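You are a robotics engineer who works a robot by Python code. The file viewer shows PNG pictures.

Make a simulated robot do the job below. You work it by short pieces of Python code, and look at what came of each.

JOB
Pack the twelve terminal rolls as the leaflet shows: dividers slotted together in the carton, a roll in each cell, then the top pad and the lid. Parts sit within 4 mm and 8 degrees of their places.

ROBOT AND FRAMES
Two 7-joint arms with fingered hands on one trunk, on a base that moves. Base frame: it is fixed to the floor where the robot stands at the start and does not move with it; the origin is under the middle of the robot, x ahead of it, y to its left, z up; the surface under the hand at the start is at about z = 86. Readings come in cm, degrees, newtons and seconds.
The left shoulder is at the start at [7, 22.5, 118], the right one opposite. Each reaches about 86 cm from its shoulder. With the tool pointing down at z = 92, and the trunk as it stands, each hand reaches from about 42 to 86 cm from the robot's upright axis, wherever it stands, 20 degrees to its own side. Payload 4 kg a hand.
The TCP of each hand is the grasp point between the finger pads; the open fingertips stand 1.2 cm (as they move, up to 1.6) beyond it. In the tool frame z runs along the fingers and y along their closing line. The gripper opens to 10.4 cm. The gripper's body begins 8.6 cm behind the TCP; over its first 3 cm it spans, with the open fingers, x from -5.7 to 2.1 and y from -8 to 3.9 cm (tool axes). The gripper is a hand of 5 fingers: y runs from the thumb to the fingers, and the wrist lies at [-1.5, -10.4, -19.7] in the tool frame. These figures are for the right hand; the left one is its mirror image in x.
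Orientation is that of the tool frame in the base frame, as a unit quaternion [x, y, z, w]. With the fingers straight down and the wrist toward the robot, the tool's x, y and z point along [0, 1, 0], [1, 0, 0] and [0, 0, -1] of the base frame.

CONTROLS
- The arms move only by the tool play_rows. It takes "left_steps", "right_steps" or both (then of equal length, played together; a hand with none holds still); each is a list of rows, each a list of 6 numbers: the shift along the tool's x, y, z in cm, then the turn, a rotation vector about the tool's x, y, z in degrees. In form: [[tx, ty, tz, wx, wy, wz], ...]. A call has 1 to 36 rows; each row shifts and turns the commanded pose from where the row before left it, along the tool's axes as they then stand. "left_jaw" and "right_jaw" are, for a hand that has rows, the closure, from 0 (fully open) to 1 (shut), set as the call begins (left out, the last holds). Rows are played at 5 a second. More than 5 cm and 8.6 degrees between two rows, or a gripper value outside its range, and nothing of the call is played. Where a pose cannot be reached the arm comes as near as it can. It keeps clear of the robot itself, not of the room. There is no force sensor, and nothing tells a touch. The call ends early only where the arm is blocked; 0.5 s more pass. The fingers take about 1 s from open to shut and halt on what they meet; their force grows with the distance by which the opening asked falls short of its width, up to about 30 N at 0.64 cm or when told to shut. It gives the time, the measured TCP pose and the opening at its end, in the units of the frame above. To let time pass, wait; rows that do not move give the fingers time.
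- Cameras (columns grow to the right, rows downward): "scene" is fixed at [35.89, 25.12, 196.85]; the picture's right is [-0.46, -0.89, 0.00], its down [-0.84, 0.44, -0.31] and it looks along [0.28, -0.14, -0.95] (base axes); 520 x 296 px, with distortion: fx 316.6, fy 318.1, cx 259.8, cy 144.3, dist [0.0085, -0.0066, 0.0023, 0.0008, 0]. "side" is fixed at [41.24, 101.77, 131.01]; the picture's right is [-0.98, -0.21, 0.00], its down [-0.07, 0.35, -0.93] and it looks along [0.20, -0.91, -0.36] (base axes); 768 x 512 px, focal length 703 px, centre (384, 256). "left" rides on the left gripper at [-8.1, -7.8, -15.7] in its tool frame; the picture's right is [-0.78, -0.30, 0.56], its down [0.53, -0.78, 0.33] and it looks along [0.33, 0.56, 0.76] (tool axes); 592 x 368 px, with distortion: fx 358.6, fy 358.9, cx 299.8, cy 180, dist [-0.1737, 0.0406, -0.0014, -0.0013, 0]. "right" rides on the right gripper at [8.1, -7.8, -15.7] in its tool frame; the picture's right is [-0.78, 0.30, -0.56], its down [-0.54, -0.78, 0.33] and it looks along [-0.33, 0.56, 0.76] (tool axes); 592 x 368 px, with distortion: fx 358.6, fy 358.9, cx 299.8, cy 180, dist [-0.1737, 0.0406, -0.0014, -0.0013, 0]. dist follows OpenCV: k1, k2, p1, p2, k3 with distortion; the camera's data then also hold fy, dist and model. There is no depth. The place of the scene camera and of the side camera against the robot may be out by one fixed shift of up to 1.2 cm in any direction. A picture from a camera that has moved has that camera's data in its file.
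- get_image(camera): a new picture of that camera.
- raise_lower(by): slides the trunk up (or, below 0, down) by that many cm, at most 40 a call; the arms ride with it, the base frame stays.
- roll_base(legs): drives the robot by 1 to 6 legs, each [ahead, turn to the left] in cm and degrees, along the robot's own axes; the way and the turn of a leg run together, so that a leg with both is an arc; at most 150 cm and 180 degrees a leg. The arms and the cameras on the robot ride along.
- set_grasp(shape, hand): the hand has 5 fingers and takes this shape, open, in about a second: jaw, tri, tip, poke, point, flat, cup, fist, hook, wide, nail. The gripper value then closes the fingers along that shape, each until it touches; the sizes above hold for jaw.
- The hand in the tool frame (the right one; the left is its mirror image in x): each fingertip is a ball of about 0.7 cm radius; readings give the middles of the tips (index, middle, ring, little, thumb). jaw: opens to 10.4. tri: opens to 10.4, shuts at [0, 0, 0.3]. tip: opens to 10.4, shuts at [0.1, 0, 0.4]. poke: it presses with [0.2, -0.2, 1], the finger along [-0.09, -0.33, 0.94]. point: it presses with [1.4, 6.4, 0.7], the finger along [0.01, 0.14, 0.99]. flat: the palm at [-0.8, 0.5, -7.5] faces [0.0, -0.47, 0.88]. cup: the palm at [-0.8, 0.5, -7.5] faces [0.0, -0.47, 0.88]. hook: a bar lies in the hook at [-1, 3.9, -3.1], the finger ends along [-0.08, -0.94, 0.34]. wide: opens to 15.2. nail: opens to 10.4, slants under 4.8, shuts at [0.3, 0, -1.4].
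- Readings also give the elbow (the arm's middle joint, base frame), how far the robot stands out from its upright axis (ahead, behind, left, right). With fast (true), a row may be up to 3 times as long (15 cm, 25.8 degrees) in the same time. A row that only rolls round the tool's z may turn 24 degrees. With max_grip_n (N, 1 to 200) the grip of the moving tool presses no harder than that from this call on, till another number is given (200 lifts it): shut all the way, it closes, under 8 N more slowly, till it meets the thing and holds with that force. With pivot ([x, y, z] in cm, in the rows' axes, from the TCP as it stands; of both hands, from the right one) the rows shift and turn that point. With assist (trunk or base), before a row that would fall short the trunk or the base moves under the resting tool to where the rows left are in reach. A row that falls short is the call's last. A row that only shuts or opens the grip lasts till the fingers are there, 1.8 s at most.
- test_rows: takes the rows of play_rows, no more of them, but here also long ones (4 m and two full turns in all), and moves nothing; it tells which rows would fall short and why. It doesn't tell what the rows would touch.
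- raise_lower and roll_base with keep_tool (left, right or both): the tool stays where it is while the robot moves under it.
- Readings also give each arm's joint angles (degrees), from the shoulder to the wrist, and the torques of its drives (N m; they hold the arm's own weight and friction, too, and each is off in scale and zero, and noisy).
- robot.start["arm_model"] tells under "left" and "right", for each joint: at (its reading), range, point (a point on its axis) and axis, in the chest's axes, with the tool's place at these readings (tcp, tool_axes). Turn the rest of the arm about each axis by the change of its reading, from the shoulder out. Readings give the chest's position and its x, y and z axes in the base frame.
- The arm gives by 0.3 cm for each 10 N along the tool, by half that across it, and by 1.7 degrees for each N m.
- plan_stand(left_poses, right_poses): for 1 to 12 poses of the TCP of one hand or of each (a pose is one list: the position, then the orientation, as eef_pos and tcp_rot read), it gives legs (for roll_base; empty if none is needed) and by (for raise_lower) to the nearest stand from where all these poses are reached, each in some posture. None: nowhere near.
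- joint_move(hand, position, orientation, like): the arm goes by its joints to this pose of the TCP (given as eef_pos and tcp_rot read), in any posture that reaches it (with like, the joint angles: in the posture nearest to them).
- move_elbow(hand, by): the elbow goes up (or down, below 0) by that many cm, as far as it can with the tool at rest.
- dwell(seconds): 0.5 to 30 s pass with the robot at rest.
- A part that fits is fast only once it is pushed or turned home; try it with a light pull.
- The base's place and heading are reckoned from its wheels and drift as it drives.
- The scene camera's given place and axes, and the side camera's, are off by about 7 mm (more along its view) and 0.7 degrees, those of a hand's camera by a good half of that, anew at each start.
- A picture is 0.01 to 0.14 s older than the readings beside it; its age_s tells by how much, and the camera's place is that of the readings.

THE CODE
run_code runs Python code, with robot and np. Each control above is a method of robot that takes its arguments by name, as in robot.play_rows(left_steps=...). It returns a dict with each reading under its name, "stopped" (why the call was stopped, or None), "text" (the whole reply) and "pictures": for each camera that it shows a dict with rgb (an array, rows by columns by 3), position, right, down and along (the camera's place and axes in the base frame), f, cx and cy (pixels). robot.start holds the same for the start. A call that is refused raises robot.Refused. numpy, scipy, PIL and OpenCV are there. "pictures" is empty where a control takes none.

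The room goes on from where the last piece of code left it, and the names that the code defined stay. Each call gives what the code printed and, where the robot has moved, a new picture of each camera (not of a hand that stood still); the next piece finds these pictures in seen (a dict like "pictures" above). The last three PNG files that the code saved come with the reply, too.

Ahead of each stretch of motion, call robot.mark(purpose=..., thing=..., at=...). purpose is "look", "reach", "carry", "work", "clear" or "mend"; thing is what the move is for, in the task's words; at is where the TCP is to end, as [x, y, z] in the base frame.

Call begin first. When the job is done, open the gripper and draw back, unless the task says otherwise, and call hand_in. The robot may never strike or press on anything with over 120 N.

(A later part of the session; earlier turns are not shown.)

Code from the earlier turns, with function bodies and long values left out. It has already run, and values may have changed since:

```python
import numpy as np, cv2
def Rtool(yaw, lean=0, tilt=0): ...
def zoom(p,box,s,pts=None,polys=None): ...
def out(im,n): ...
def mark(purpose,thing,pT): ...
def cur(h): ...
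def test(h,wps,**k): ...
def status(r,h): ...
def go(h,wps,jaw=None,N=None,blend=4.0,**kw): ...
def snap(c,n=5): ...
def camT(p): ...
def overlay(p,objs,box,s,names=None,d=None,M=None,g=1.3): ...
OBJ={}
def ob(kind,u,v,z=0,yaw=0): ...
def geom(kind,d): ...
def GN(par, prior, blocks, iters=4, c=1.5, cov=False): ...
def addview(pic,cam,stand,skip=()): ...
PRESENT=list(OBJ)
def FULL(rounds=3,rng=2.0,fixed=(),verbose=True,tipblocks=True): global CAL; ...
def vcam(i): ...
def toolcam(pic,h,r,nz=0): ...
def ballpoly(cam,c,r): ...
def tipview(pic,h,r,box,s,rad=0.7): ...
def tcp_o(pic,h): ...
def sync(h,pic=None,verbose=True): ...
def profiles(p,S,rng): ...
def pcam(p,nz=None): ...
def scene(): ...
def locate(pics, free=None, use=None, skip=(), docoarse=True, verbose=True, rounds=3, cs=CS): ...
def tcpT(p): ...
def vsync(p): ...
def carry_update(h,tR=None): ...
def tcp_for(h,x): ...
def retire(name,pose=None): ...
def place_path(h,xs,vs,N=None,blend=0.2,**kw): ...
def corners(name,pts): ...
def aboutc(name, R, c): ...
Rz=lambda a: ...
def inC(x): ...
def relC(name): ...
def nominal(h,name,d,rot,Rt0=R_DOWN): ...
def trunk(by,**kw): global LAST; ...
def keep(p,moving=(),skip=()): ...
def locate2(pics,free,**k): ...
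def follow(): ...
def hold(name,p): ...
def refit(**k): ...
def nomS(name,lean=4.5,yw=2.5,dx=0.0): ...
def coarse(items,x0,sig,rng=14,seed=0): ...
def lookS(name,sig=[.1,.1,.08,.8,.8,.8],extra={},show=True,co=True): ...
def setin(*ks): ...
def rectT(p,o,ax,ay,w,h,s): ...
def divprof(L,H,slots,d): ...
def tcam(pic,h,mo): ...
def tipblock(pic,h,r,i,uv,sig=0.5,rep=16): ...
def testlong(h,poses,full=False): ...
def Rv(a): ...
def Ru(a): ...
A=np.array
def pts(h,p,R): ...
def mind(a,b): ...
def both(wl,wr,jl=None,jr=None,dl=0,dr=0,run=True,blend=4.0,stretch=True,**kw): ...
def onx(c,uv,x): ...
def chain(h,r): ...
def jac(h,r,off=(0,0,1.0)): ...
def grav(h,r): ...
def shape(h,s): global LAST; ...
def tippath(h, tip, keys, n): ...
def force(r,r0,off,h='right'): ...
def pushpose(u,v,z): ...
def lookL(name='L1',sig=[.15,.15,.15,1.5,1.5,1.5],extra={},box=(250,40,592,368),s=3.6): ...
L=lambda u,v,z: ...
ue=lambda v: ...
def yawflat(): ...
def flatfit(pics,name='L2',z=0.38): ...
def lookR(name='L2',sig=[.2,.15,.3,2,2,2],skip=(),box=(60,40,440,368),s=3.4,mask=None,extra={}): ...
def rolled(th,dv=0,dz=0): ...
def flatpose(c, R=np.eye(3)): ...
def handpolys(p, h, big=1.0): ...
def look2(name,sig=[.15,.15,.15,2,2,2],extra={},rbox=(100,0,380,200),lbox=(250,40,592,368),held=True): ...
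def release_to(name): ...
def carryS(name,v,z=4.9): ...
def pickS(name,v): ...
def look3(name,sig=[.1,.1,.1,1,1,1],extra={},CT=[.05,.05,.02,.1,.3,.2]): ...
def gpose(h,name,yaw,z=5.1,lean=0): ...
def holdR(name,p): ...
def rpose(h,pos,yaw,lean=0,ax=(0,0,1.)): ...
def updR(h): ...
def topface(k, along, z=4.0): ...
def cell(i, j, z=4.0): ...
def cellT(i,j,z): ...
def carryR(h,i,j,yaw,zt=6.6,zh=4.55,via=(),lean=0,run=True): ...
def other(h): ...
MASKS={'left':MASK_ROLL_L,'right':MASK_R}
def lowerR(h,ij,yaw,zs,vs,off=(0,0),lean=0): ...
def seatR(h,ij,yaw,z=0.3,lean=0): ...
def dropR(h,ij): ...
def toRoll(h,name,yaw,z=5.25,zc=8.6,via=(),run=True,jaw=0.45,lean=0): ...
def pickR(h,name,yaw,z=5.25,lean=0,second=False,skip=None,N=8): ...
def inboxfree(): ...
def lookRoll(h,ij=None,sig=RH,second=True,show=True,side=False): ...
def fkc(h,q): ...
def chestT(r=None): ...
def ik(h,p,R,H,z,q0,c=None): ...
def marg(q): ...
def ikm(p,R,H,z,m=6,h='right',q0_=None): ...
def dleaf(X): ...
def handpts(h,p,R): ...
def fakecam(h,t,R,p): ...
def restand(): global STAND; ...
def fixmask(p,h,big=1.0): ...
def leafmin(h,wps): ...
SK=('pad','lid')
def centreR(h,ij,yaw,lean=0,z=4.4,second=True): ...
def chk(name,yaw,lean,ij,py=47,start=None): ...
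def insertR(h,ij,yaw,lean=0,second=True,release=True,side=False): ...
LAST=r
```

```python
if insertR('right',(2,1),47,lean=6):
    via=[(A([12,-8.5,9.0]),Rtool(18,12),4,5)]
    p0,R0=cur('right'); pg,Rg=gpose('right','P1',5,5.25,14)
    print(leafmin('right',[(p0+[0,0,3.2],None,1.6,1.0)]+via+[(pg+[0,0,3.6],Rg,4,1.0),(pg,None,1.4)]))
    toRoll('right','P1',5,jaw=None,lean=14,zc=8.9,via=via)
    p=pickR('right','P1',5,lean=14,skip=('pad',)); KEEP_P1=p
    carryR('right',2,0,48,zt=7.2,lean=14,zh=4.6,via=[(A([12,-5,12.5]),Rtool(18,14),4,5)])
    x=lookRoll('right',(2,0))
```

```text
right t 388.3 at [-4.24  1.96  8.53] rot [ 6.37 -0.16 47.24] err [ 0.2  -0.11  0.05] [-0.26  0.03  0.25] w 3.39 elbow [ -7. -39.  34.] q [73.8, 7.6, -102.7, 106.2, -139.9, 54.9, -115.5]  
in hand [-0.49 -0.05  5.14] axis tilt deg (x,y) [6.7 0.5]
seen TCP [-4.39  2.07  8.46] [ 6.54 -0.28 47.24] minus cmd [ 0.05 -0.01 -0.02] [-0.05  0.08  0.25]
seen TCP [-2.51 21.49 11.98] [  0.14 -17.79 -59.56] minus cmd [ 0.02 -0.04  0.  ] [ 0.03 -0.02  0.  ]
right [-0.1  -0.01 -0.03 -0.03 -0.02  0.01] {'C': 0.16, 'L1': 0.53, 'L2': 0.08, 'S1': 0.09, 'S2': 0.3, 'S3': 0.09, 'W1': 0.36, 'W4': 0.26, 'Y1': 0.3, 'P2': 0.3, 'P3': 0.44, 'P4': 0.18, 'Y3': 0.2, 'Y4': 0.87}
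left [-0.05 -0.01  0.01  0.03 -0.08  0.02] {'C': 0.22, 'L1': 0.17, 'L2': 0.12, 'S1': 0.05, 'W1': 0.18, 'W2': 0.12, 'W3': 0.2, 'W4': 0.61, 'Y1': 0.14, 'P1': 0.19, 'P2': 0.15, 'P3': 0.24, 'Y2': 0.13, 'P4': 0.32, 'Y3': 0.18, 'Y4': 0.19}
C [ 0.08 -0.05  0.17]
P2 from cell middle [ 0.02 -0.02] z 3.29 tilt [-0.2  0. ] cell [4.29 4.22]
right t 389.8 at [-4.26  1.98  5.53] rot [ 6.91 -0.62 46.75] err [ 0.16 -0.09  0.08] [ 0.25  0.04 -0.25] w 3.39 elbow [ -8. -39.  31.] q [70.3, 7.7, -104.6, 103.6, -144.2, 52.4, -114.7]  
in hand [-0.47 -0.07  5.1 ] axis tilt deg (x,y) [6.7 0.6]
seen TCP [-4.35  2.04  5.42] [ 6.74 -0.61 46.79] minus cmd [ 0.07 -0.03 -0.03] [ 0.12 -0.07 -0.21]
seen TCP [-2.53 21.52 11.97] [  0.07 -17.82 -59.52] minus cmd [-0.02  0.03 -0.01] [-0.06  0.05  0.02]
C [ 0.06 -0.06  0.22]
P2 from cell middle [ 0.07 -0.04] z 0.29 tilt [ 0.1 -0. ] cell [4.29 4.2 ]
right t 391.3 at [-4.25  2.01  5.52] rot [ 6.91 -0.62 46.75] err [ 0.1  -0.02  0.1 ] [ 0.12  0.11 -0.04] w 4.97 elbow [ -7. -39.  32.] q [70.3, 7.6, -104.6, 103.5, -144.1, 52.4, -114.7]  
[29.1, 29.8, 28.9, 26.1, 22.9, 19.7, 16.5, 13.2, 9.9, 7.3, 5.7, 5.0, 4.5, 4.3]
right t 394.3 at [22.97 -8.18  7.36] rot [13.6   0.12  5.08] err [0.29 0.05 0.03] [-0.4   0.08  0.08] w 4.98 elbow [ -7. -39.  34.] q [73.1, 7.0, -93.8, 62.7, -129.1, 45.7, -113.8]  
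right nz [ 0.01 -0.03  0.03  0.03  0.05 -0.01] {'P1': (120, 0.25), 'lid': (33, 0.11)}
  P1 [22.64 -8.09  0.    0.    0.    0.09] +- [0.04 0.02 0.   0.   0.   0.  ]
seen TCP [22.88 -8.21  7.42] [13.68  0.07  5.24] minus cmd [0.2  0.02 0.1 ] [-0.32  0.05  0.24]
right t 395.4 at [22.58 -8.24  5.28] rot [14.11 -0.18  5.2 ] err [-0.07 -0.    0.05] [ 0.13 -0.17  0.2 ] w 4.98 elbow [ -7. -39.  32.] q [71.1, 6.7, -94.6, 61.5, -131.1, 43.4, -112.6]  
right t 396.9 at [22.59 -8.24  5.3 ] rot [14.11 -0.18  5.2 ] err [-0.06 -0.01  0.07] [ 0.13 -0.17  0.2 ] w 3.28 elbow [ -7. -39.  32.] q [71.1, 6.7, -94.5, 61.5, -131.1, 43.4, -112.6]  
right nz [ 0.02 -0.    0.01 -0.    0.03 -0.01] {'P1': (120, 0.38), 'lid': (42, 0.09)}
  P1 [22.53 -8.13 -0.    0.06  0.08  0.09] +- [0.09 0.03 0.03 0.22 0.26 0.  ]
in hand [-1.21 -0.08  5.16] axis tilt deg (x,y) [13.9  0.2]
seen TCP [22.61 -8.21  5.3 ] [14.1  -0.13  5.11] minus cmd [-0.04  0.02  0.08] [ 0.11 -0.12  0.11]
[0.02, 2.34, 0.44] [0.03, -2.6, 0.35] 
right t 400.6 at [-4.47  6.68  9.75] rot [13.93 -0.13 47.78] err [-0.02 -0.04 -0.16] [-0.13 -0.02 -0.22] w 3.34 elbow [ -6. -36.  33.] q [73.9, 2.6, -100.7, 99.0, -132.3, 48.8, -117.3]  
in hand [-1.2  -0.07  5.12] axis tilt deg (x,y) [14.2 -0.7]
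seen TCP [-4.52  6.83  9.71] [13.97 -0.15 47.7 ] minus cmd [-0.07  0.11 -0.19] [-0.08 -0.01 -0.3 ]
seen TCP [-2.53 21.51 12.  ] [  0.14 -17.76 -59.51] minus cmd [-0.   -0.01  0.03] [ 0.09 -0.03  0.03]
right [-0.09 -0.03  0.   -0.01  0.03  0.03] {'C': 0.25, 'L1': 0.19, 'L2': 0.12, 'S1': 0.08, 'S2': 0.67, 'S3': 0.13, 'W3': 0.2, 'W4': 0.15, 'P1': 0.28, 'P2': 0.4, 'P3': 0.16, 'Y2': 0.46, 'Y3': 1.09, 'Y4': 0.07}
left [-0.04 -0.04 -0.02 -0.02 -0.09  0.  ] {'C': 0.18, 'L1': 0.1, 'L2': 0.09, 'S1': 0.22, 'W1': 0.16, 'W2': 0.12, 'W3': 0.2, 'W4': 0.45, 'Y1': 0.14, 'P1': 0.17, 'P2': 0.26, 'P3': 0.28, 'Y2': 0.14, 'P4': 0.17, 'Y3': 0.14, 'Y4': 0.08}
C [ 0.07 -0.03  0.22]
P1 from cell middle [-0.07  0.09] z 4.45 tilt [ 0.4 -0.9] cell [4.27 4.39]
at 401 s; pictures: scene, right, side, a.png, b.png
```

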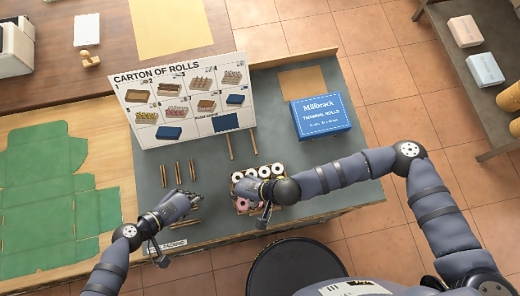

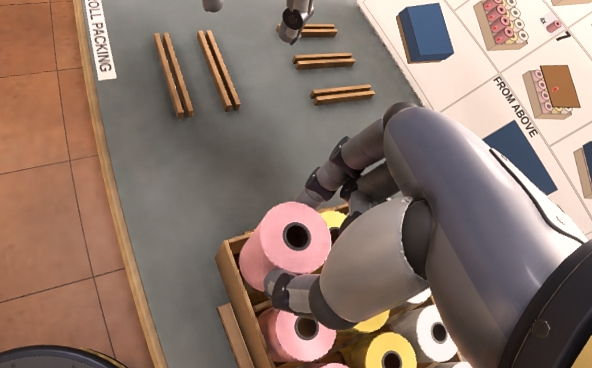

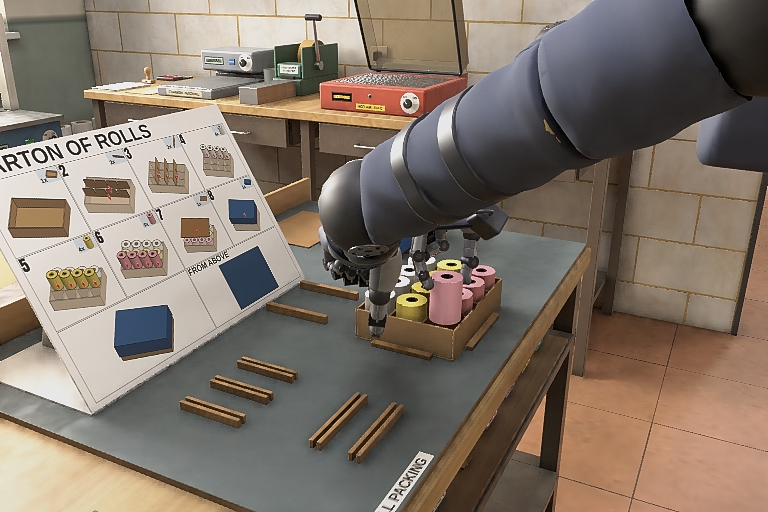

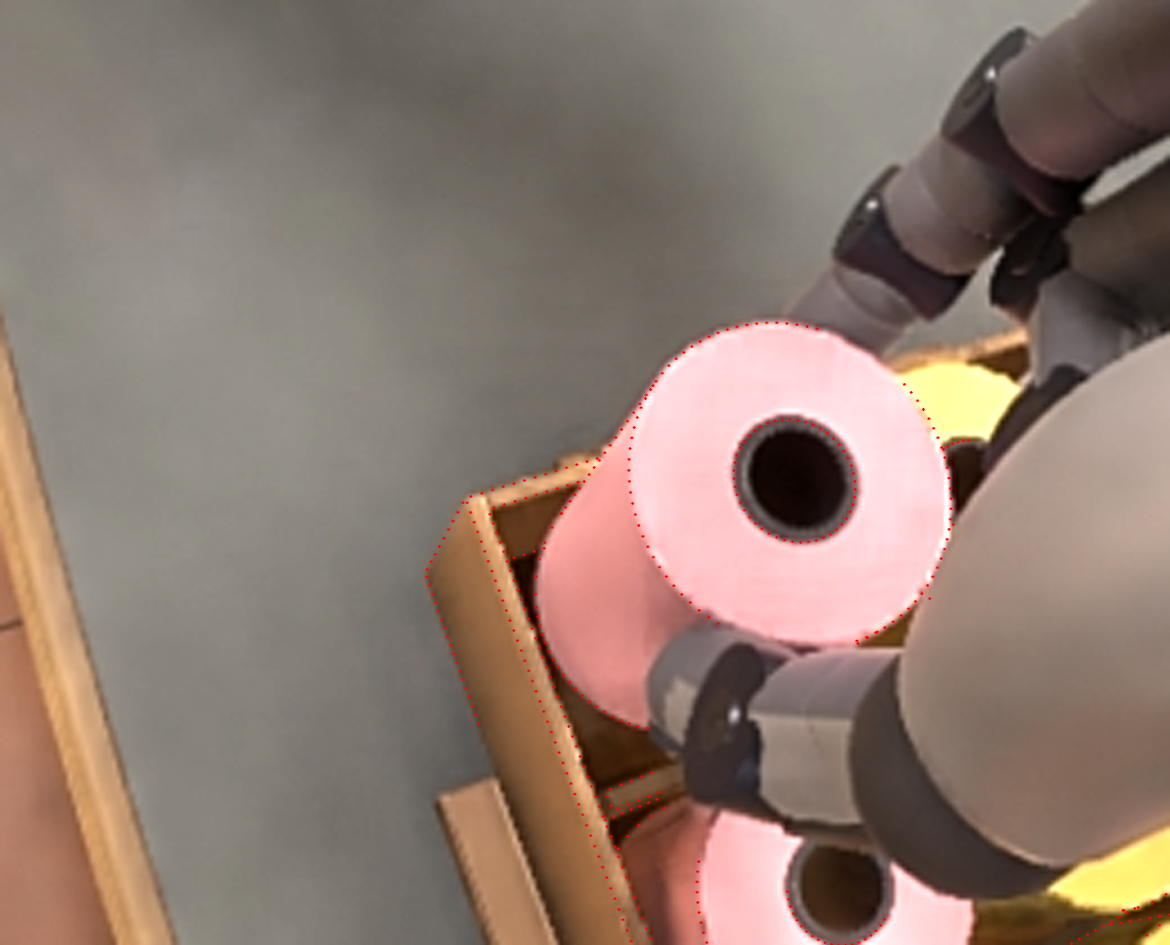

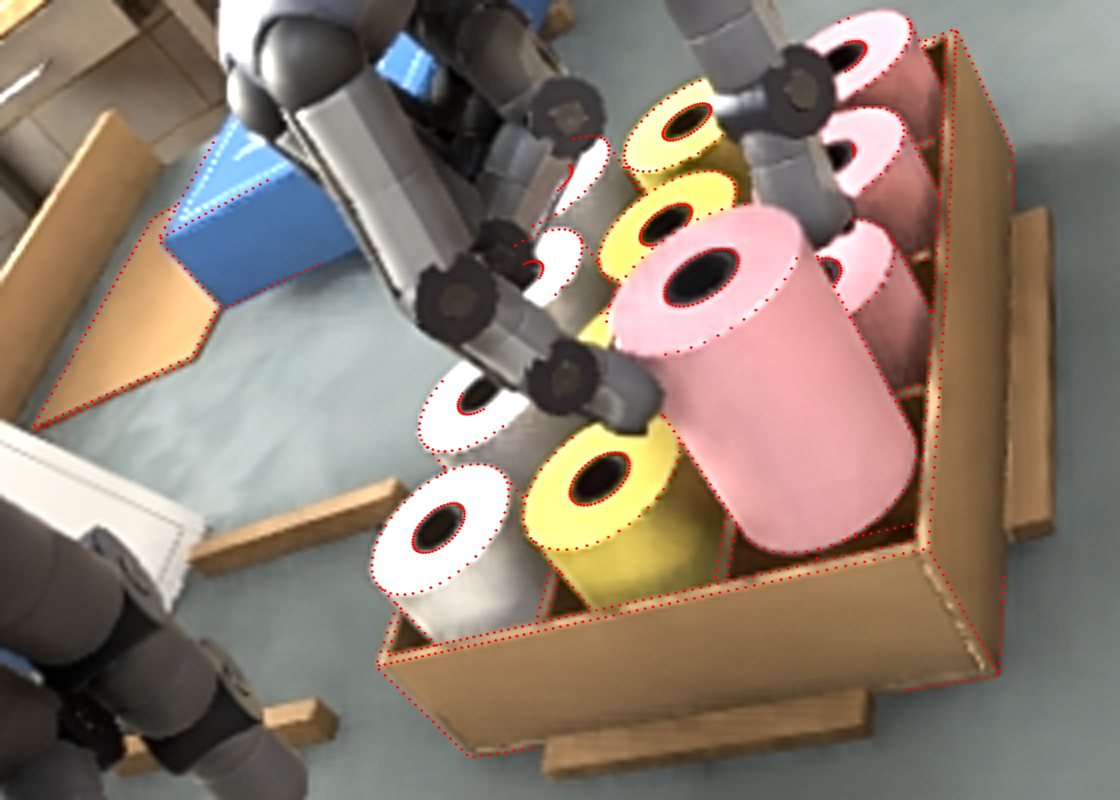

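```python
import inspect, time
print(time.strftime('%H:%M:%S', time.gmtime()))
print(status())
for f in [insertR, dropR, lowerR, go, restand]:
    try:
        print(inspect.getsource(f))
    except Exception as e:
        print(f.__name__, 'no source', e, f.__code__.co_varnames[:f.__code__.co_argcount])
```

```text
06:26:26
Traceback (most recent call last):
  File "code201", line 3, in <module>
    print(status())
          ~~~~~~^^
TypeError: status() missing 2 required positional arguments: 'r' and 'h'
at 401 s; pictures: none, as the robot has not moved
```

```python
print(cur('right'), cur('left'))
print(OBJ.keys())
print(OBJ['pad'], OBJ['lid'])
```

```text
(array([-4.52,  6.83,  9.71]), array([[-0.72,  0.67, -0.18],
       [ 0.65,  0.74,  0.16],
       [ 0.24,  0.  , -0.97]])) (array([-2.53, 21.51, 12.  ]), array([[ 0.86,  0.48,  0.16],
       [ 0.51, -0.82, -0.26],
       [ 0.  ,  0.3 , -0.95]]))
dict_keys(['C', 'L1', 'L2', 'S1', 'S2', 'S3', 'W1', 'W2', 'W3', 'W4', 'Y1', 'P1', 'P2', 'P3', 'Y2', 'P4', 'Y3', 'Y4', 'lid', 'pad', 'bL1', 'bL2', 'bS1', 'bS2', 'bS3', 'L1o', 'bx26', 'bx27', 'bx28', 'bx29', 'L2o', 'Co', 'bx32', 'bx33', 'bx34', 'Coo', 'L1oo', 'S3o', 'bx38', 'L2oo', 'bx40', 'bx41', 'bx42', 'L1ooo', 'Cooo', 'bx45', 'bx46', 'bx47', 'Coooo', 'Cooooo', 'L1oooo', 'L2ooo', 'S2o', 'S1o', 'W1o', 'W2o', 'W3o', 'W4o', 'Y1o', 'Y2o', 'Y3o', 'Y4o', 'P1o', 'P2o', 'P3o', 'P4o'])
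('pad', array([ 37.27, -25.3 ,   0.  ,   0.  ,   0.  ,  -0.75])) ('lid', array([ 21.08, -27.02,   1.22,   0.  ,   0.  ,  -0.01]))
at 401 s; pictures: none, as the robot has not moved
```

```python
res=insertR('right',(2,0),48,lean=14)
print(res if not isinstance(res,dict) else list(res.keys()))
print(cur('right'))
```

```text
right t 401.9 at [-4.29  6.66  8.73] rot [14.33  0.57 48.07] err [ 0.09 -0.12  0.17] [ 0.11 -0.11  0.07] w 3.23 elbow [ -7. -36.  33.] q [73.3, 2.5, -101.5, 97.3, -131.2, 47.3, -118.8]  
in hand [-1.17 -0.1   5.18] axis tilt deg (x,y) [14.   0.2]
seen TCP [-4.37  6.74  8.67] [14.42  0.66 48.02] minus cmd [ 0.   -0.04  0.11] [0.12 0.02 0.02]
seen TCP [-2.53 21.53 12.02] [  0.16 -17.74 -59.53] minus cmd [0.01 0.02 0.02] [ 0.02 -0.   -0.02]
right [-0.06  0.05  0.02 -0.02  0.    0.03] {'C': 0.25, 'L1': 0.26, 'L2': 0.07, 'S1': 0.09, 'S2': 0.08, 'S3': 0.2, 'W3': 0.23, 'W4': 0.01, 'P1': 0.33, 'P2': 0.46, 'P3': 0.14, 'Y2': 0.37, 'Y3': 0.73, 'Y4': 0.1}
left [-0.07 -0.03 -0.04 -0.03 -0.09  0.03] {'C': 0.2, 'L1': 0.07, 'L2': 0.13, 'S1': 0.13, 'W1': 0.15, 'W2': 0.14, 'W3': 0.81, 'W4': 0.96, 'Y1': 0.11, 'P1': 0.19, 'P2': 0.37, 'P3': 0.21, 'Y2': 0.13, 'P4': 0.14, 'Y3': 0.18, 'Y4': 0.06}
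C [ 0.07 -0.01  0.17]
P1 from cell middle [-0.07 -0.04] z 3.36 tilt [-0.5  0.8] cell [4.27 4.4 ]
right t 403.6 at [-4.38  6.76  5.75] rot [14.39 -0.05 48.15] err [-0.01  0.02  0.16] [0.05 0.26 0.15] w 3.35 elbow [ -7. -36.  31.] q [69.9, 2.2, -103.4, 94.9, -135.6, 44.9, -118.3]  
in hand [-1.21 -0.14  5.15] axis tilt deg (x,y) [14.2  0.9]
seen TCP [-4.45  6.82  5.69] [14.24 -0.08 48.04] minus cmd [-0.08  0.08  0.1 ] [-0.03  0.13  0.04]
seen TCP [-2.52 21.52 12.02] [  0.14 -17.73 -59.51] minus cmd [ 0.01 -0.01  0.01] [-0.    0.02  0.02]
C [ 0.09 -0.01  0.25]
P1 from cell middle [-0.09  0.03] z 0.4 tilt [-0.7  0.5] cell [4.28 4.4 ]
right t 405.1 at [-4.36  6.77  5.78] rot [14.39 -0.05 48.15] err [ 0.09 -0.05  0.08] [0.08 0.13 0.11] w 4.93 elbow [ -7. -36.  31.] q [69.9, 2.2, -103.4, 94.9, -135.5, 44.9, -118.3]  
True
(array([-4.45,  6.82,  5.69]), array([[-0.72,  0.67, -0.18],
       [ 0.65,  0.74,  0.17],
       [ 0.25,  0.  , -0.97]]))
at 405 s; pictures: scene, right, side, a.png, b.png
```

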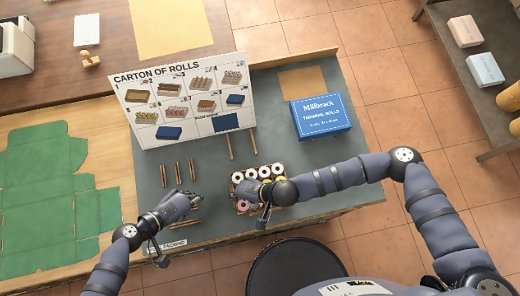

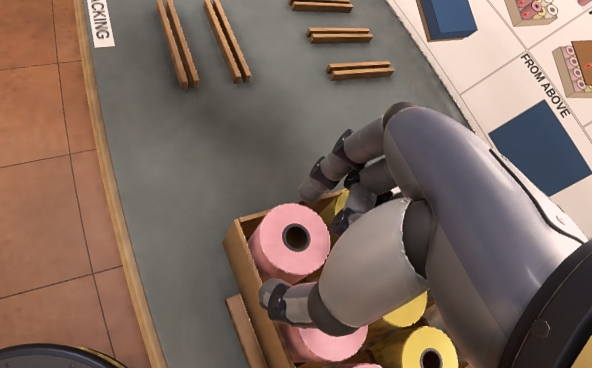

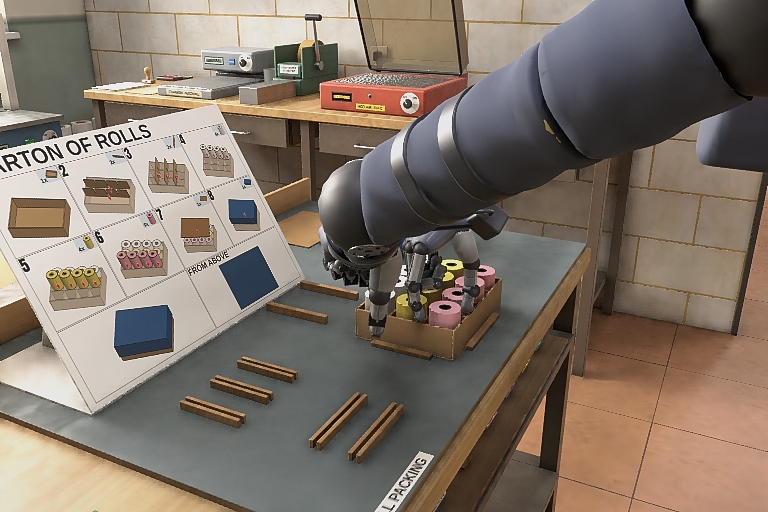

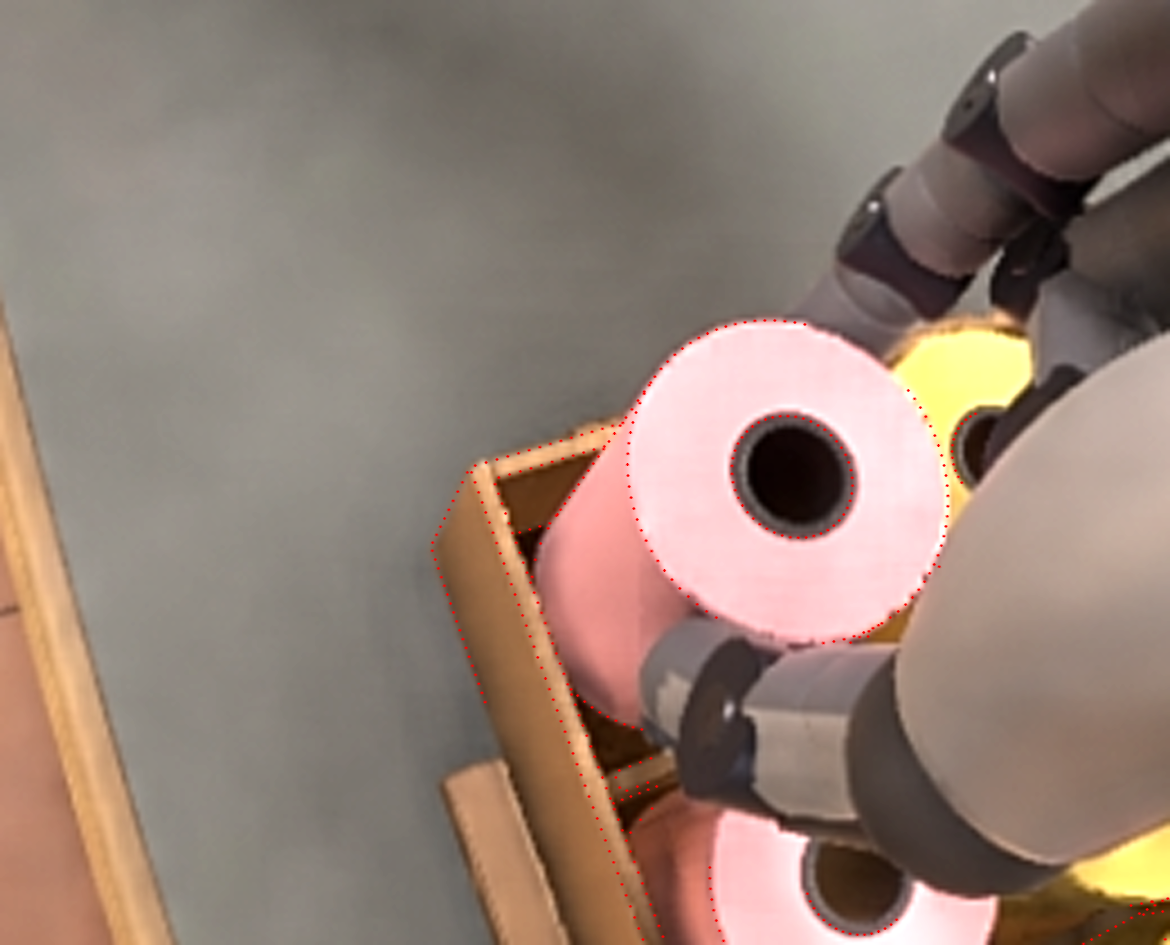

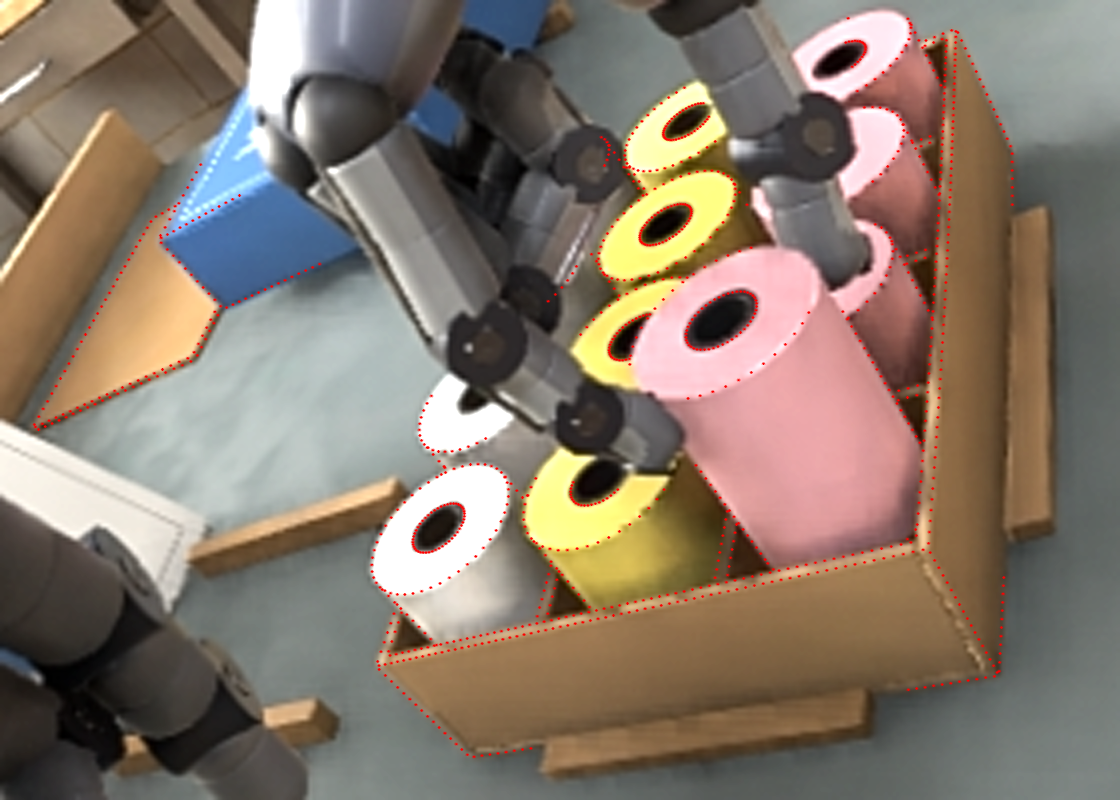

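```python
print(chestT())
poses={'start':((37.3,-15.0,0.9),Rtool(0,18)),'pushend':((36.5,-30,0.9),Rtool(0,10)),'edge':((36.3,-44,0),Rtool(0,0)),'edgeup':((36.3,-44,8),Rtool(0,0)),'place':((0,-4.6,5.5),Rtool(0,0)),'lid':((21,-27,4),Rtool(0,0)),'lidon':((0,0,4.5),Rtool(0,0))}
for z in (43,37):
  for H in (10,18,23,28,33):
    print('z',z,'H',H)
    for k,(p,R) in poses.items():
        q,e=ikm(A(p),R,H,z,m=6)
        print('   ',k,np.round(q,0),np.round(e,2))
```

```text
(array([-43.12, -10.99,  43.09]), array([[ 1.  ,  0.07,  0.  ],
       [-0.07,  1.  ,  0.  ],
       [-0.  , -0.  ,  1.  ]]))
z 43 H 10
    start [  68.   12.  -92.   22.  -92.   27. -153.] 0.95
    pushend [  68.   26.  -91.   29.  -90.   30. -164.] 0.0
    edge [  70.   36. -101.   32.  -90.   26. -166.] 1.65
    edgeup [  78.   41. -101.   40.  -90.   35. -166.] 0.33
    place [  61.   20.  -95.  114. -157.   98.  -76.] 0.0
    lid [  69.   49.  -95.   92. -143.   54. -106.] 0.0
    lidon [  60.   12.  -95.  106. -157.   97.  -76.] 0.0
z 43 H 18
    start [  68.   28.  -93.   38. -102.   27. -138.] 0.0
    pushend [  67.   43.  -93.   46. -100.   28. -148.] 0.0
    edge [  67.   49.  -97.   39.  -90.   26. -166.] 0.5
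    edgeup [  74.   57.  -93.   50.  -98.   36. -161.] 0.0
    place [  60.   29.  -95.  120. -157.  100.  -71.] 0.0
    lid [  67.   62.  -95.   99. -145.   54. -101.] 0.0
    lidon [  60.   20.  -95.  112. -156.  100.  -71.] 0.0
z 43 H 23
    start [  67.   38.  -93.   47. -108.   26. -128.] 0.0
    pushend [  66.   52.  -94.   53. -103.   26. -142.] 0.0
    edge [  63.   57.  -93.   43.  -90.   25. -166.] 0.05
    edgeup [  73.   65.  -94.   56.  -98.   34. -159.] 0.0
    place [  59.   34.  -95.  124. -157.  102.  -68.] 0.0
    lid [  66.   69.  -95.  103. -147.   53.  -98.] 0.0
    lidon [  60.   26.  -95.  115. -156.  101.  -67.] 0.0
z 43 H 28
    start [  66.   47.  -94.   55. -113.   25. -121.] 0.0
    pushend [  64.   61.  -94.   58. -105.   24. -138.] 0.0
    edge [  60.   66.  -93.   48.  -89.   23. -164.] 0.0
    edgeup [  71.   74.  -94.   60.  -98.   32. -157.] 0.0
    place [  58.   40.  -95.  127. -158.  103.  -64.] 0.0
    lid [  64.   77.  -95.  106. -148.   51.  -94.] 0.0
    lidon [  59.   31.  -95.  119. -156.  103.  -64.] 0.0
z 43 H 33
    start [  65.   56.  -94.   60. -117.   24. -115.] 0.0
    pushend [  62.   69.  -95.   62. -105.   22. -134.] 0.0
    edge [  56.   73.  -93.   51.  -86.   20. -163.] 0.0
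    edgeup [  68.   81.  -95.   63.  -95.   30. -157.] 0.0
    place [  57.   45.  -95.  131. -158.  103.  -61.] 0.0
    lid [  61.   84.  -96.  108. -150.   49.  -91.] 0.0
    lidon [  58.   37.  -95.  123. -156.  104.  -61.] 0.0
z 37 H 10
    start [  74.   16.  -92.   32.  -97.   33. -145.] 0.0
    pushend [  74.   33.  -92.   43.  -98.   35. -152.] 0.0
    edge [  76.   40. -101.   38.  -90.   33. -166.] 0.58
    edgeup [  81.   45.  -93.   45.  -97.   43. -165.] 0.0
    place [  71.   20.  -95.  119. -147.  101.  -73.] 0.0
    lid [  76.   52.  -95.   98. -137.   59. -109.] 0.0
    lidon [  70.   12.  -95.  111. -147.  101.  -73.] 0.0
z 37 H 18
    start [  74.   34.  -93.   50. -107.   33. -130.] 0.0
    pushend [  73.   49.  -93.   56. -104.   34. -143.] 0.0
    edge [  72.   55.  -93.   48.  -97.   33. -163.] 0.0
    edgeup [  81.   60.  -93.   56. -100.   43. -160.] 0.0
    place [  70.   29.  -95.  125. -147.  104.  -68.] 0.0
    lid [  75.   65.  -95.  104. -138.   59. -105.] 0.0
    lidon [  69.   20.  -95.  117. -146.  104.  -68.] 0.0
z 37 H 23
    start [  73.   43.  -94.   57. -111.   33. -124.] 0.0
    pushend [  73.   58.  -94.   62. -106.   33. -139.] 0.0
    edge [  70.   64.  -94.   53.  -97.   32. -160.] 0.0
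    edgeup [  80.   69.  -94.   61. -100.   42. -158.] 0.0
    place [  69.   34.  -94.  129. -147.  106.  -65.] 0.0
    lid [  74.   73.  -95.  108. -139.   58. -103.] 0.0
    lidon [  69.   26.  -94.  121. -146.  106.  -65.] 0.0
z 37 H 28
    start [  72.   52.  -94.   64. -114.   32. -119.] 0.0
    pushend [  71.   66.  -94.   66. -106.   31. -136.] 0.0
    edge [  68.   72.  -94.   57.  -96.   30. -158.] 0.0
    edgeup [  79.   77.  -94.   65. -100.   41. -157.] 0.0
    place [  68.   40.  -94.  133. -147.  107.  -62.] 0.0
    lid [  72.   81.  -95.  111. -140.   57. -101.] 0.0
    lidon [  68.   32.  -94.  125. -146.  107.  -62.] 0.0
z 37 H 33
    start [  71.   61.  -94.   69. -116.   31. -115.] 0.0
    pushend [  69.   74.  -95.   70. -106.   29. -134.] 0.0
    edge [  65.   80.  -95.   60.  -94.   27. -158.] 0.0
    edgeup [  78.   85.  -94.   68.  -98.   39. -158.] 0.0
    place [  67.   46.  -94.  137. -147.  108.  -60.] 0.0
    lid [  70.   89.  -95.  114. -141.   54.  -99.] 0.0
    lidon [  68.   38.  -94.  129. -146.  108.  -59.] 0.0
at 405 s; pictures: none, as the robot has not moved
```

```python
p0,R0=cur('right')
wps=[(p0+A([0,0,4.5]),R0,2.5,1.5),(A([6,-4,12.]),Rtool(25,16),4.5),(A([20,-14.5,11.]),Rtool(5,18),4.5)]
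print(leafmin('right',wps))
print(test('right',wps))
```

```text
[28.8, 29.9, 29.5, 27.0, 24.3, 21.5, 18.4, 15.5, 13.5, 12.8, 12.7, 12.7]
12 rows: every row is in reach
True
at 405 s; pictures: scene, side
```

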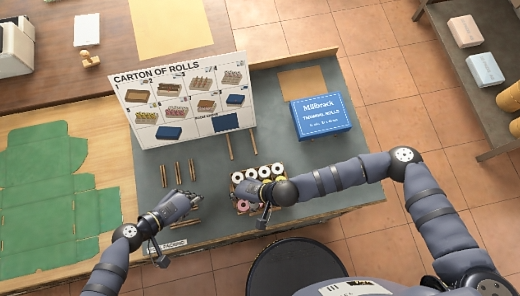

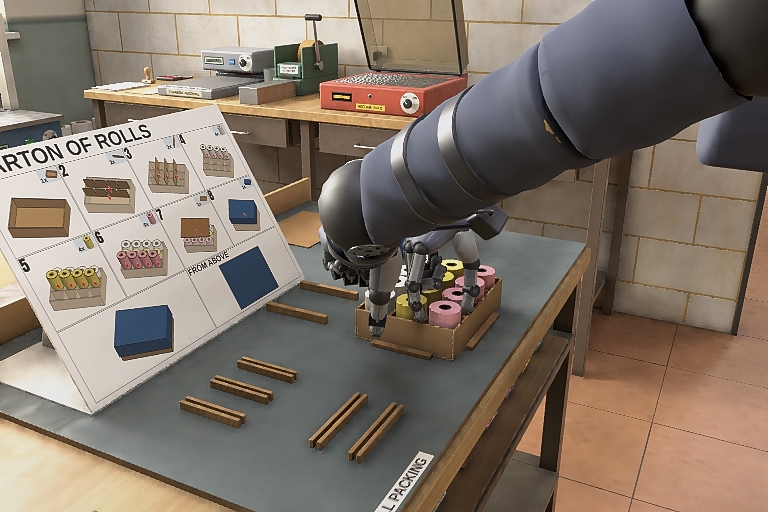

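```python
mark('clear','last pink roll',A([20,-14.5,11.]))
r=go('right',wps)
status(r,'right')
pl=snap('left',5)
out(zoom(pl,(0,0,592,368),2),'a.png')
```

```text
right t 408.1 at [ 19.94 -14.42  10.94] rot [18.15 -0.21  4.97] err [-0.06  0.08 -0.06] [ 0.17 -0.2  -0.03] w 4.97 elbow [ -9. -47.  35.] q [75.5, 22.5, -92.9, 81.1, -127.9, 45.5, -110.7]  
right t 408.1 at [ 19.94 -14.42  10.94] rot [18.15 -0.21  4.97] err [-0.06  0.08 -0.06] [ 0.17 -0.2  -0.03] w 4.97 elbow [ -9. -47.  35.] q [75.5, 22.5, -92.9, 81.1, -127.9, 45.5, -110.7]
at 408 s; pictures: scene, right, side, a.png
```

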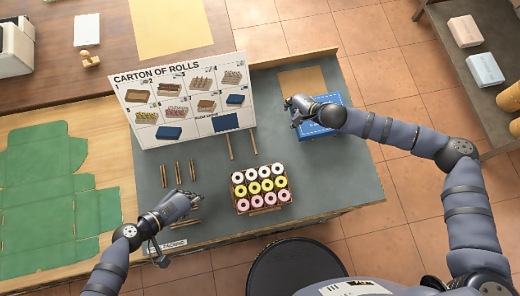

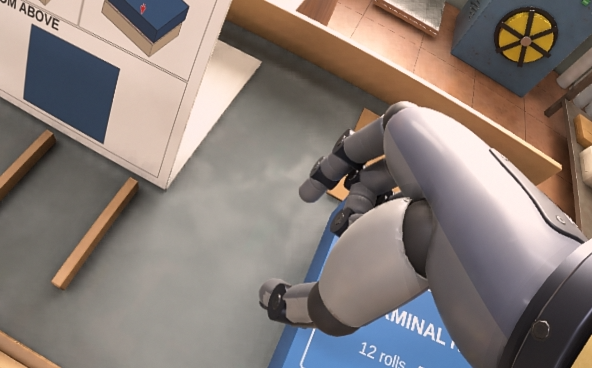

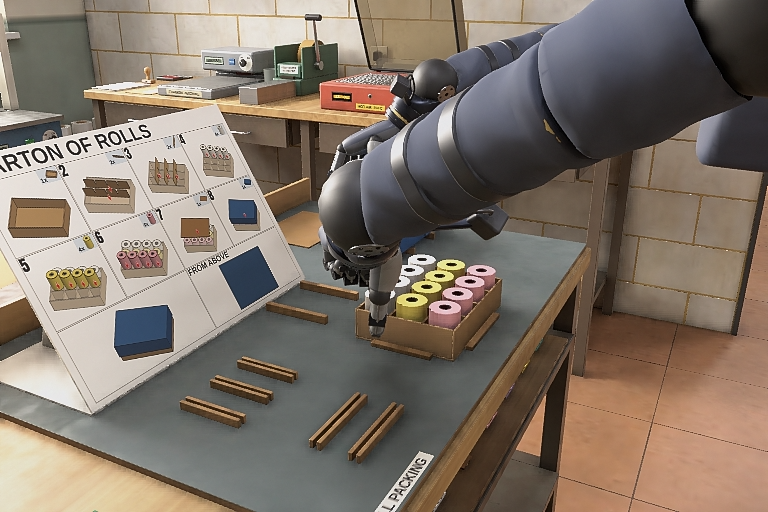

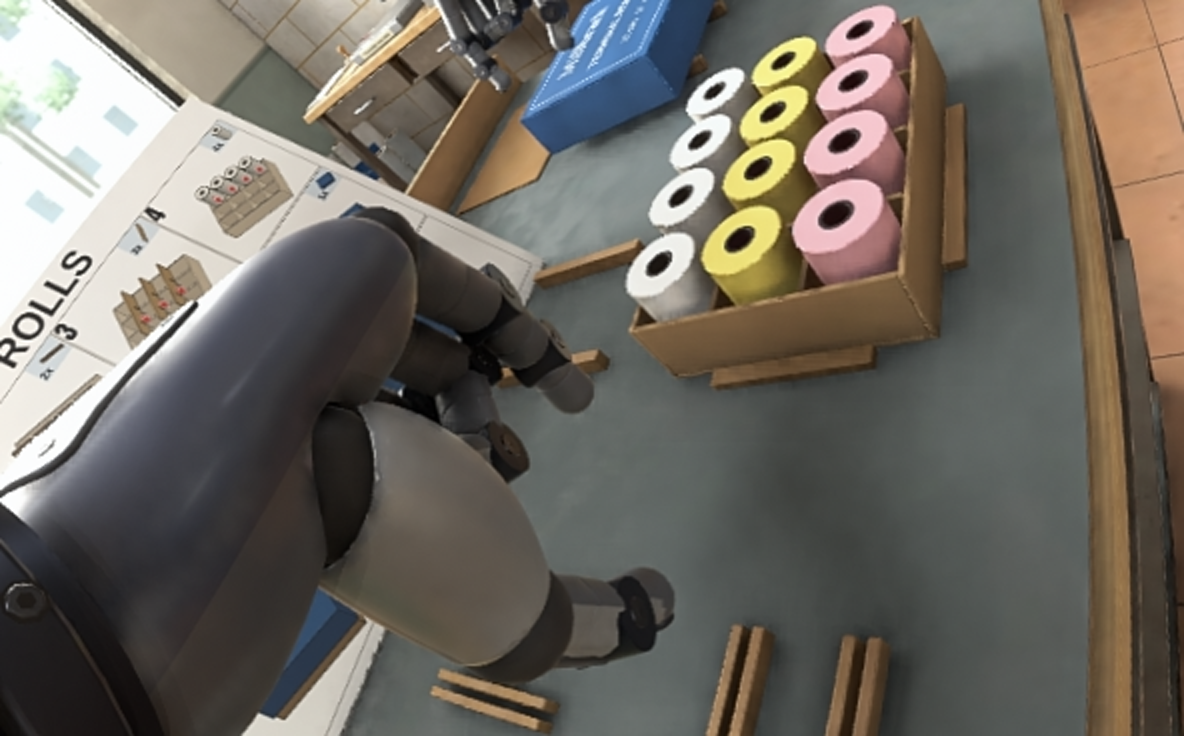

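```python
print(list(MASKS.keys()), SK, PRESENT)
pr=snap('right',5)
PL0=pl; PR0=pr
for H in (5,15,25,28):
    pL,RL=cur('left'); q,e=ikm(pL,RL,H,43,m=6,h='left',q0_=A(LAST['left_joint angles']))
    pR,RR=cur('right'); q2,e2=ikm(pR,RR,H,43,m=6,h='right')
    print(H,np.round(q),round(e,2),np.round(q2),round(e2,2))
for lean in (0,6):
  for yaw in (0,-5):
    for H in (25,28):
        q,e=ikm(A([36.3,-44,-0.6]),Rtool(yaw,lean),H,43); print(lean,yaw,H,np.round(q),round(e,2))
```

```text
['left', 'right'] ('pad', 'lid') ['C', 'L1', 'L2', 'S1', 'S2', 'S3', 'W1', 'W2', 'W3', 'W4', 'Y1', 'P1', 'P2', 'P3', 'Y2', 'P4', 'Y3', 'Y4', 'lid', 'pad']
5 [  76.   84. -104.  109.  142.  -33.  -83.] 0.0 [  76.   37.  -94.   91. -132.   47. -103.] 0.0
15 [  79.   67. -104.  102.  140.  -35.  -79.] 0.0 [  74.   52.  -94.  101. -136.   47.  -97.] 0.0
25 [  81.   51. -105.   94.  141.  -37.  -79.] 0.0 [  73.   68.  -94.  109. -139.   46.  -92.] 0.0
28 [  81.   47. -105.   91.  142.  -38.  -79.] 0.0 [  72.   73.  -94.  111. -140.   46.  -90.] 0.0
0 0 25 [  61.   60.  -92.   44.  -90.   24. -166.] 0.03
0 0 28 [  59.   65.  -93.   47.  -88.   22. -165.] 0.0
0 -5 25 [  62.   60.  -94.   46.  -99.   25. -152.] 0.0
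0 -5 28 [  60.   65.  -94.   48.  -99.   24. -150.] 0.0
6 0 25 [  55.   62.  -82.   47.  -90.   24. -166.] 1.38
6 0 28 [  49.   66.  -77.   49.  -90.   24. -166.] 1.3
6 -5 25 [  57.   60.  -86.   43.  -85.   24. -166.] 0.01
6 -5 28 [  58.   65.  -92.   45.  -80.   21. -166.] 0.0
at 408 s; pictures: none, as the robot has not moved
```

```python
mark('reach','top pad',A([37.3,-15.2,1.1]))
r=robot.roll_base(legs=[[0,32.3]],keep_tool='both'); LAST=r
print(r['stopped'], r['robot x, y, heading'])
pics=restand()
print(chestT()); print(cur('right')); print(cur('left'))
```

```text
None [9.71, 13.97, 13.0]
coarse [0.03 0.54 1.01]
left nz [-0.14  0.1  -0.08  0.17  0.06  0.14] {'C': (226, 0.23), 'L1': (11, 0.05), 'L2': (15, 0.1), 'S1': (6, 0.07), 'S3': (1, 0.26), 'W1': (99, 0.19), 'W2': (98, 0.1), 'W3': (99, 0.17), 'W4': (98, 0.24), 'Y1': (94, 0.12), 'P1': (110, 0.18), 'P2': (106, 0.2), 'P3': (94, 0.15), 'Y2': (89, 0.19), 'P4': (90, 0.25), 'Y3': (106, 0.14), 'Y4': (94, 0.2), 'lid': (118, 0.32)}
right nz [-0.04 -0.01  0.01 -0.03  0.12  0.16] {'lid': (60, 0.22)}
stand 4 [0.01 0.62 0.88] [ 0.02 -0.02  0.01 -0.02  0.02  0.02]
left nz [-0.09  0.02 -0.03  0.11  0.01  0.06] {'C': (223, 0.23), 'L1': (11, 0.04), 'L2': (15, 0.1), 'S1': (6, 0.06), 'S3': (1, 0.26), 'W1': (99, 0.19), 'W2': (98, 0.11), 'W3': (99, 0.16), 'W4': (98, 0.24), 'Y1': (94, 0.13), 'P1': (110, 0.18), 'P2': (106, 0.2), 'P3': (94, 0.15), 'Y2': (89, 0.19), 'P4': (90, 0.25), 'Y3': (106, 0.14), 'Y4': (94, 0.2), 'lid': (118, 0.29)}
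right nz [-0.02 -0.    0.01 -0.03  0.11  0.12] {'lid': (63, 0.13)}
stand 4 [-0.02  0.64  0.79] [ 0.    0.   -0.   -0.   -0.    0.02]
left nz [-0.08 -0.   -0.02  0.07 -0.03  0.02] {'C': (223, 0.24), 'L1': (10, 0.05), 'L2': (15, 0.1), 'S1': (6, 0.05), 'S3': (1, 0.43), 'W1': (99, 0.19), 'W2': (98, 0.11), 'W3': (99, 0.16), 'W4': (98, 0.24), 'Y1': (94, 0.13), 'P1': (110, 0.19), 'P2': (106, 0.2), 'P3': (93, 0.16), 'Y2': (89, 0.19), 'P4': (90, 0.25), 'Y3': (106, 0.15), 'Y4': (94, 0.2), 'lid': (118, 0.29)}
right nz [-0.02 -0.    0.01 -0.02  0.09  0.09] {'lid': (61, 0.11)}
seen TCP [-2.51 21.56 12.02] [  0.05 -17.84 -59.43] minus cmd [-0.1   0.03  0.03] [ 0.06 -0.01  0.01]
seen TCP [ 20.03 -14.4   11.03] [17.96 -0.12  5.08] minus cmd [-0.15  0.03 -0.04] [-0.1   0.03 -0.15]
chest [-43.05 -10.87  43.29] 28.069301008312284
(array([-43.05, -10.87,  43.29]), array([[ 0.88, -0.47,  0.  ],
       [ 0.47,  0.88,  0.  ],
       [-0.  , -0.  ,  1.  ]]))
(array([ 20.03, -14.4 ,  11.03]), array([[-0.08,  1.  , -0.03],
       [ 0.95,  0.09,  0.31],
       [ 0.31,  0.  , -0.95]]))
(array([-2.51, 21.56, 12.02]), array([[ 0.86,  0.48,  0.16],
       [ 0.51, -0.82, -0.26],
       [ 0.  ,  0.31, -0.95]]))
at 413 s; pictures: scene, side
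```

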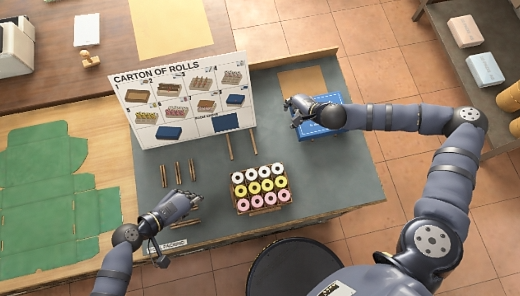

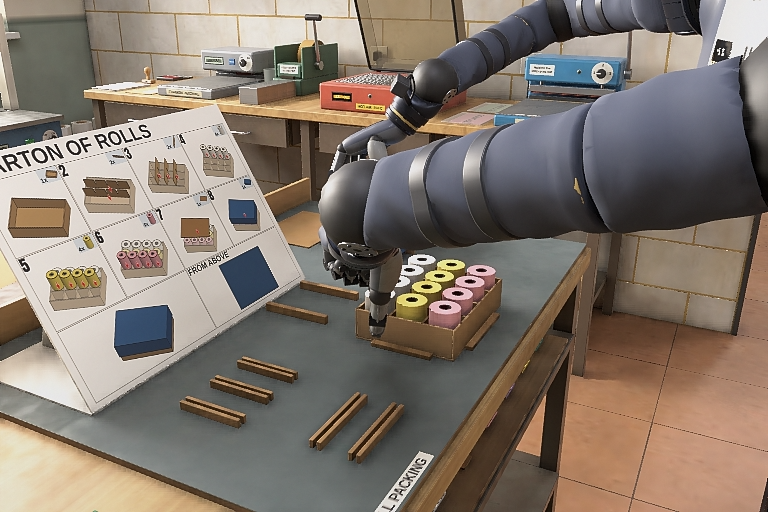

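```python
wps=[(A([31,-14.6,9.]),Rtool(1,18),4.5),(A([37.3,-14.6,3.2]),Rtool(-0.5,18),3.5)]
print(leafmin('right',wps))
ok=test('right',wps)
print(testlong('right',[(A([37.3,-14.6,3.2]),Rtool(-0.5,18)),(A([37.3,-15.5,1.1]),Rtool(-0.5,18)),(A([38,-30,1.1]),Rtool(-7,12)),(A([37.5,-38,4]),Rtool(-7,6)),(A([36.4,-44.3,-0.6]),Rtool(-7,5)),(A([36.4,-44.3,9]),Rtool(-7,5))]))
```

```text
[12.2, 11.1, 10.2, 10.6, 11.9, 10.6, 9.5, 9.2]
8 rows: every row is in reach
every row is in reach
{'stopped': None, 'text': 'every row is in reach\nright fingertips at the last pose, as now bent (base frame): [[80.5, -40.0, 95.5], [76.7, -39.8, 100.5], [75.8, -41.3, 101.2], [75.3, -42.3, 101.8], [74.5, -37.5, 95.6]]', 'every row is in reach': '', 'right fingertips at the last pose, as now bent (base frame)': [[80.5, -40.0, 95.5], [76.7, -39.8, 100.5], [75.8, -41.3, 101.2], [75.3, -42.3, 101.8], [74.5, -37.5, 95.6]], 'pictures': {}}
at 413 s; pictures: scene, side
```

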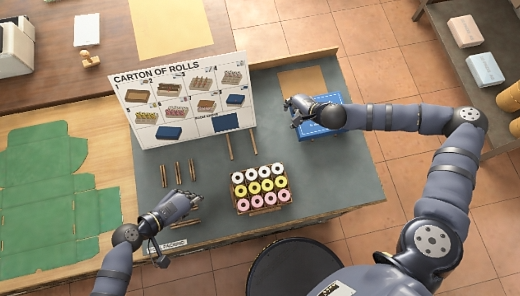

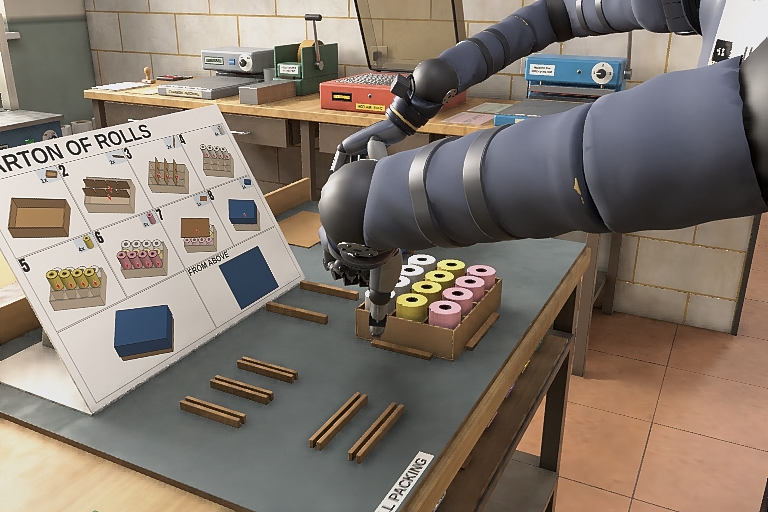

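```python
mark('reach','top pad',A([37.3,-14.6,3.2]))
r=go('right',wps,jaw=0.33)
print(r['right_fingertips'])
pr=snap('right',5); pl=snap('left',5)
out(zoom(pr,(0,0,592,368),2),'a.png')
out(overlay(pcam(pr),scene(),(0,0,592,368),2),'b.png')
out(overlay(pcam(pl),scene(),(180,0,400,140),5),'c.png')
```

```text
right t 415.8 at [ 37.47 -14.66   3.07] rot [18.02 -0.23 -0.56] err [ 0.17 -0.06 -0.13] [ 0.01 -0.23 -0.06] w 7.05 elbow [  3. -39.  34.] q [66.2, 48.9, -90.2, 58.8, -117.6, 29.1, -117.9]  
[[0.04, 4.12, 0.43], [-0.85, -0.48, -4.72], [-2.53, -0.69, -5.64], [-3.59, -0.76, -6.17], [-0.01, -4.22, 0.31]]
at 416 s; pictures: scene, right, side, a.png, b.png, c.png
```

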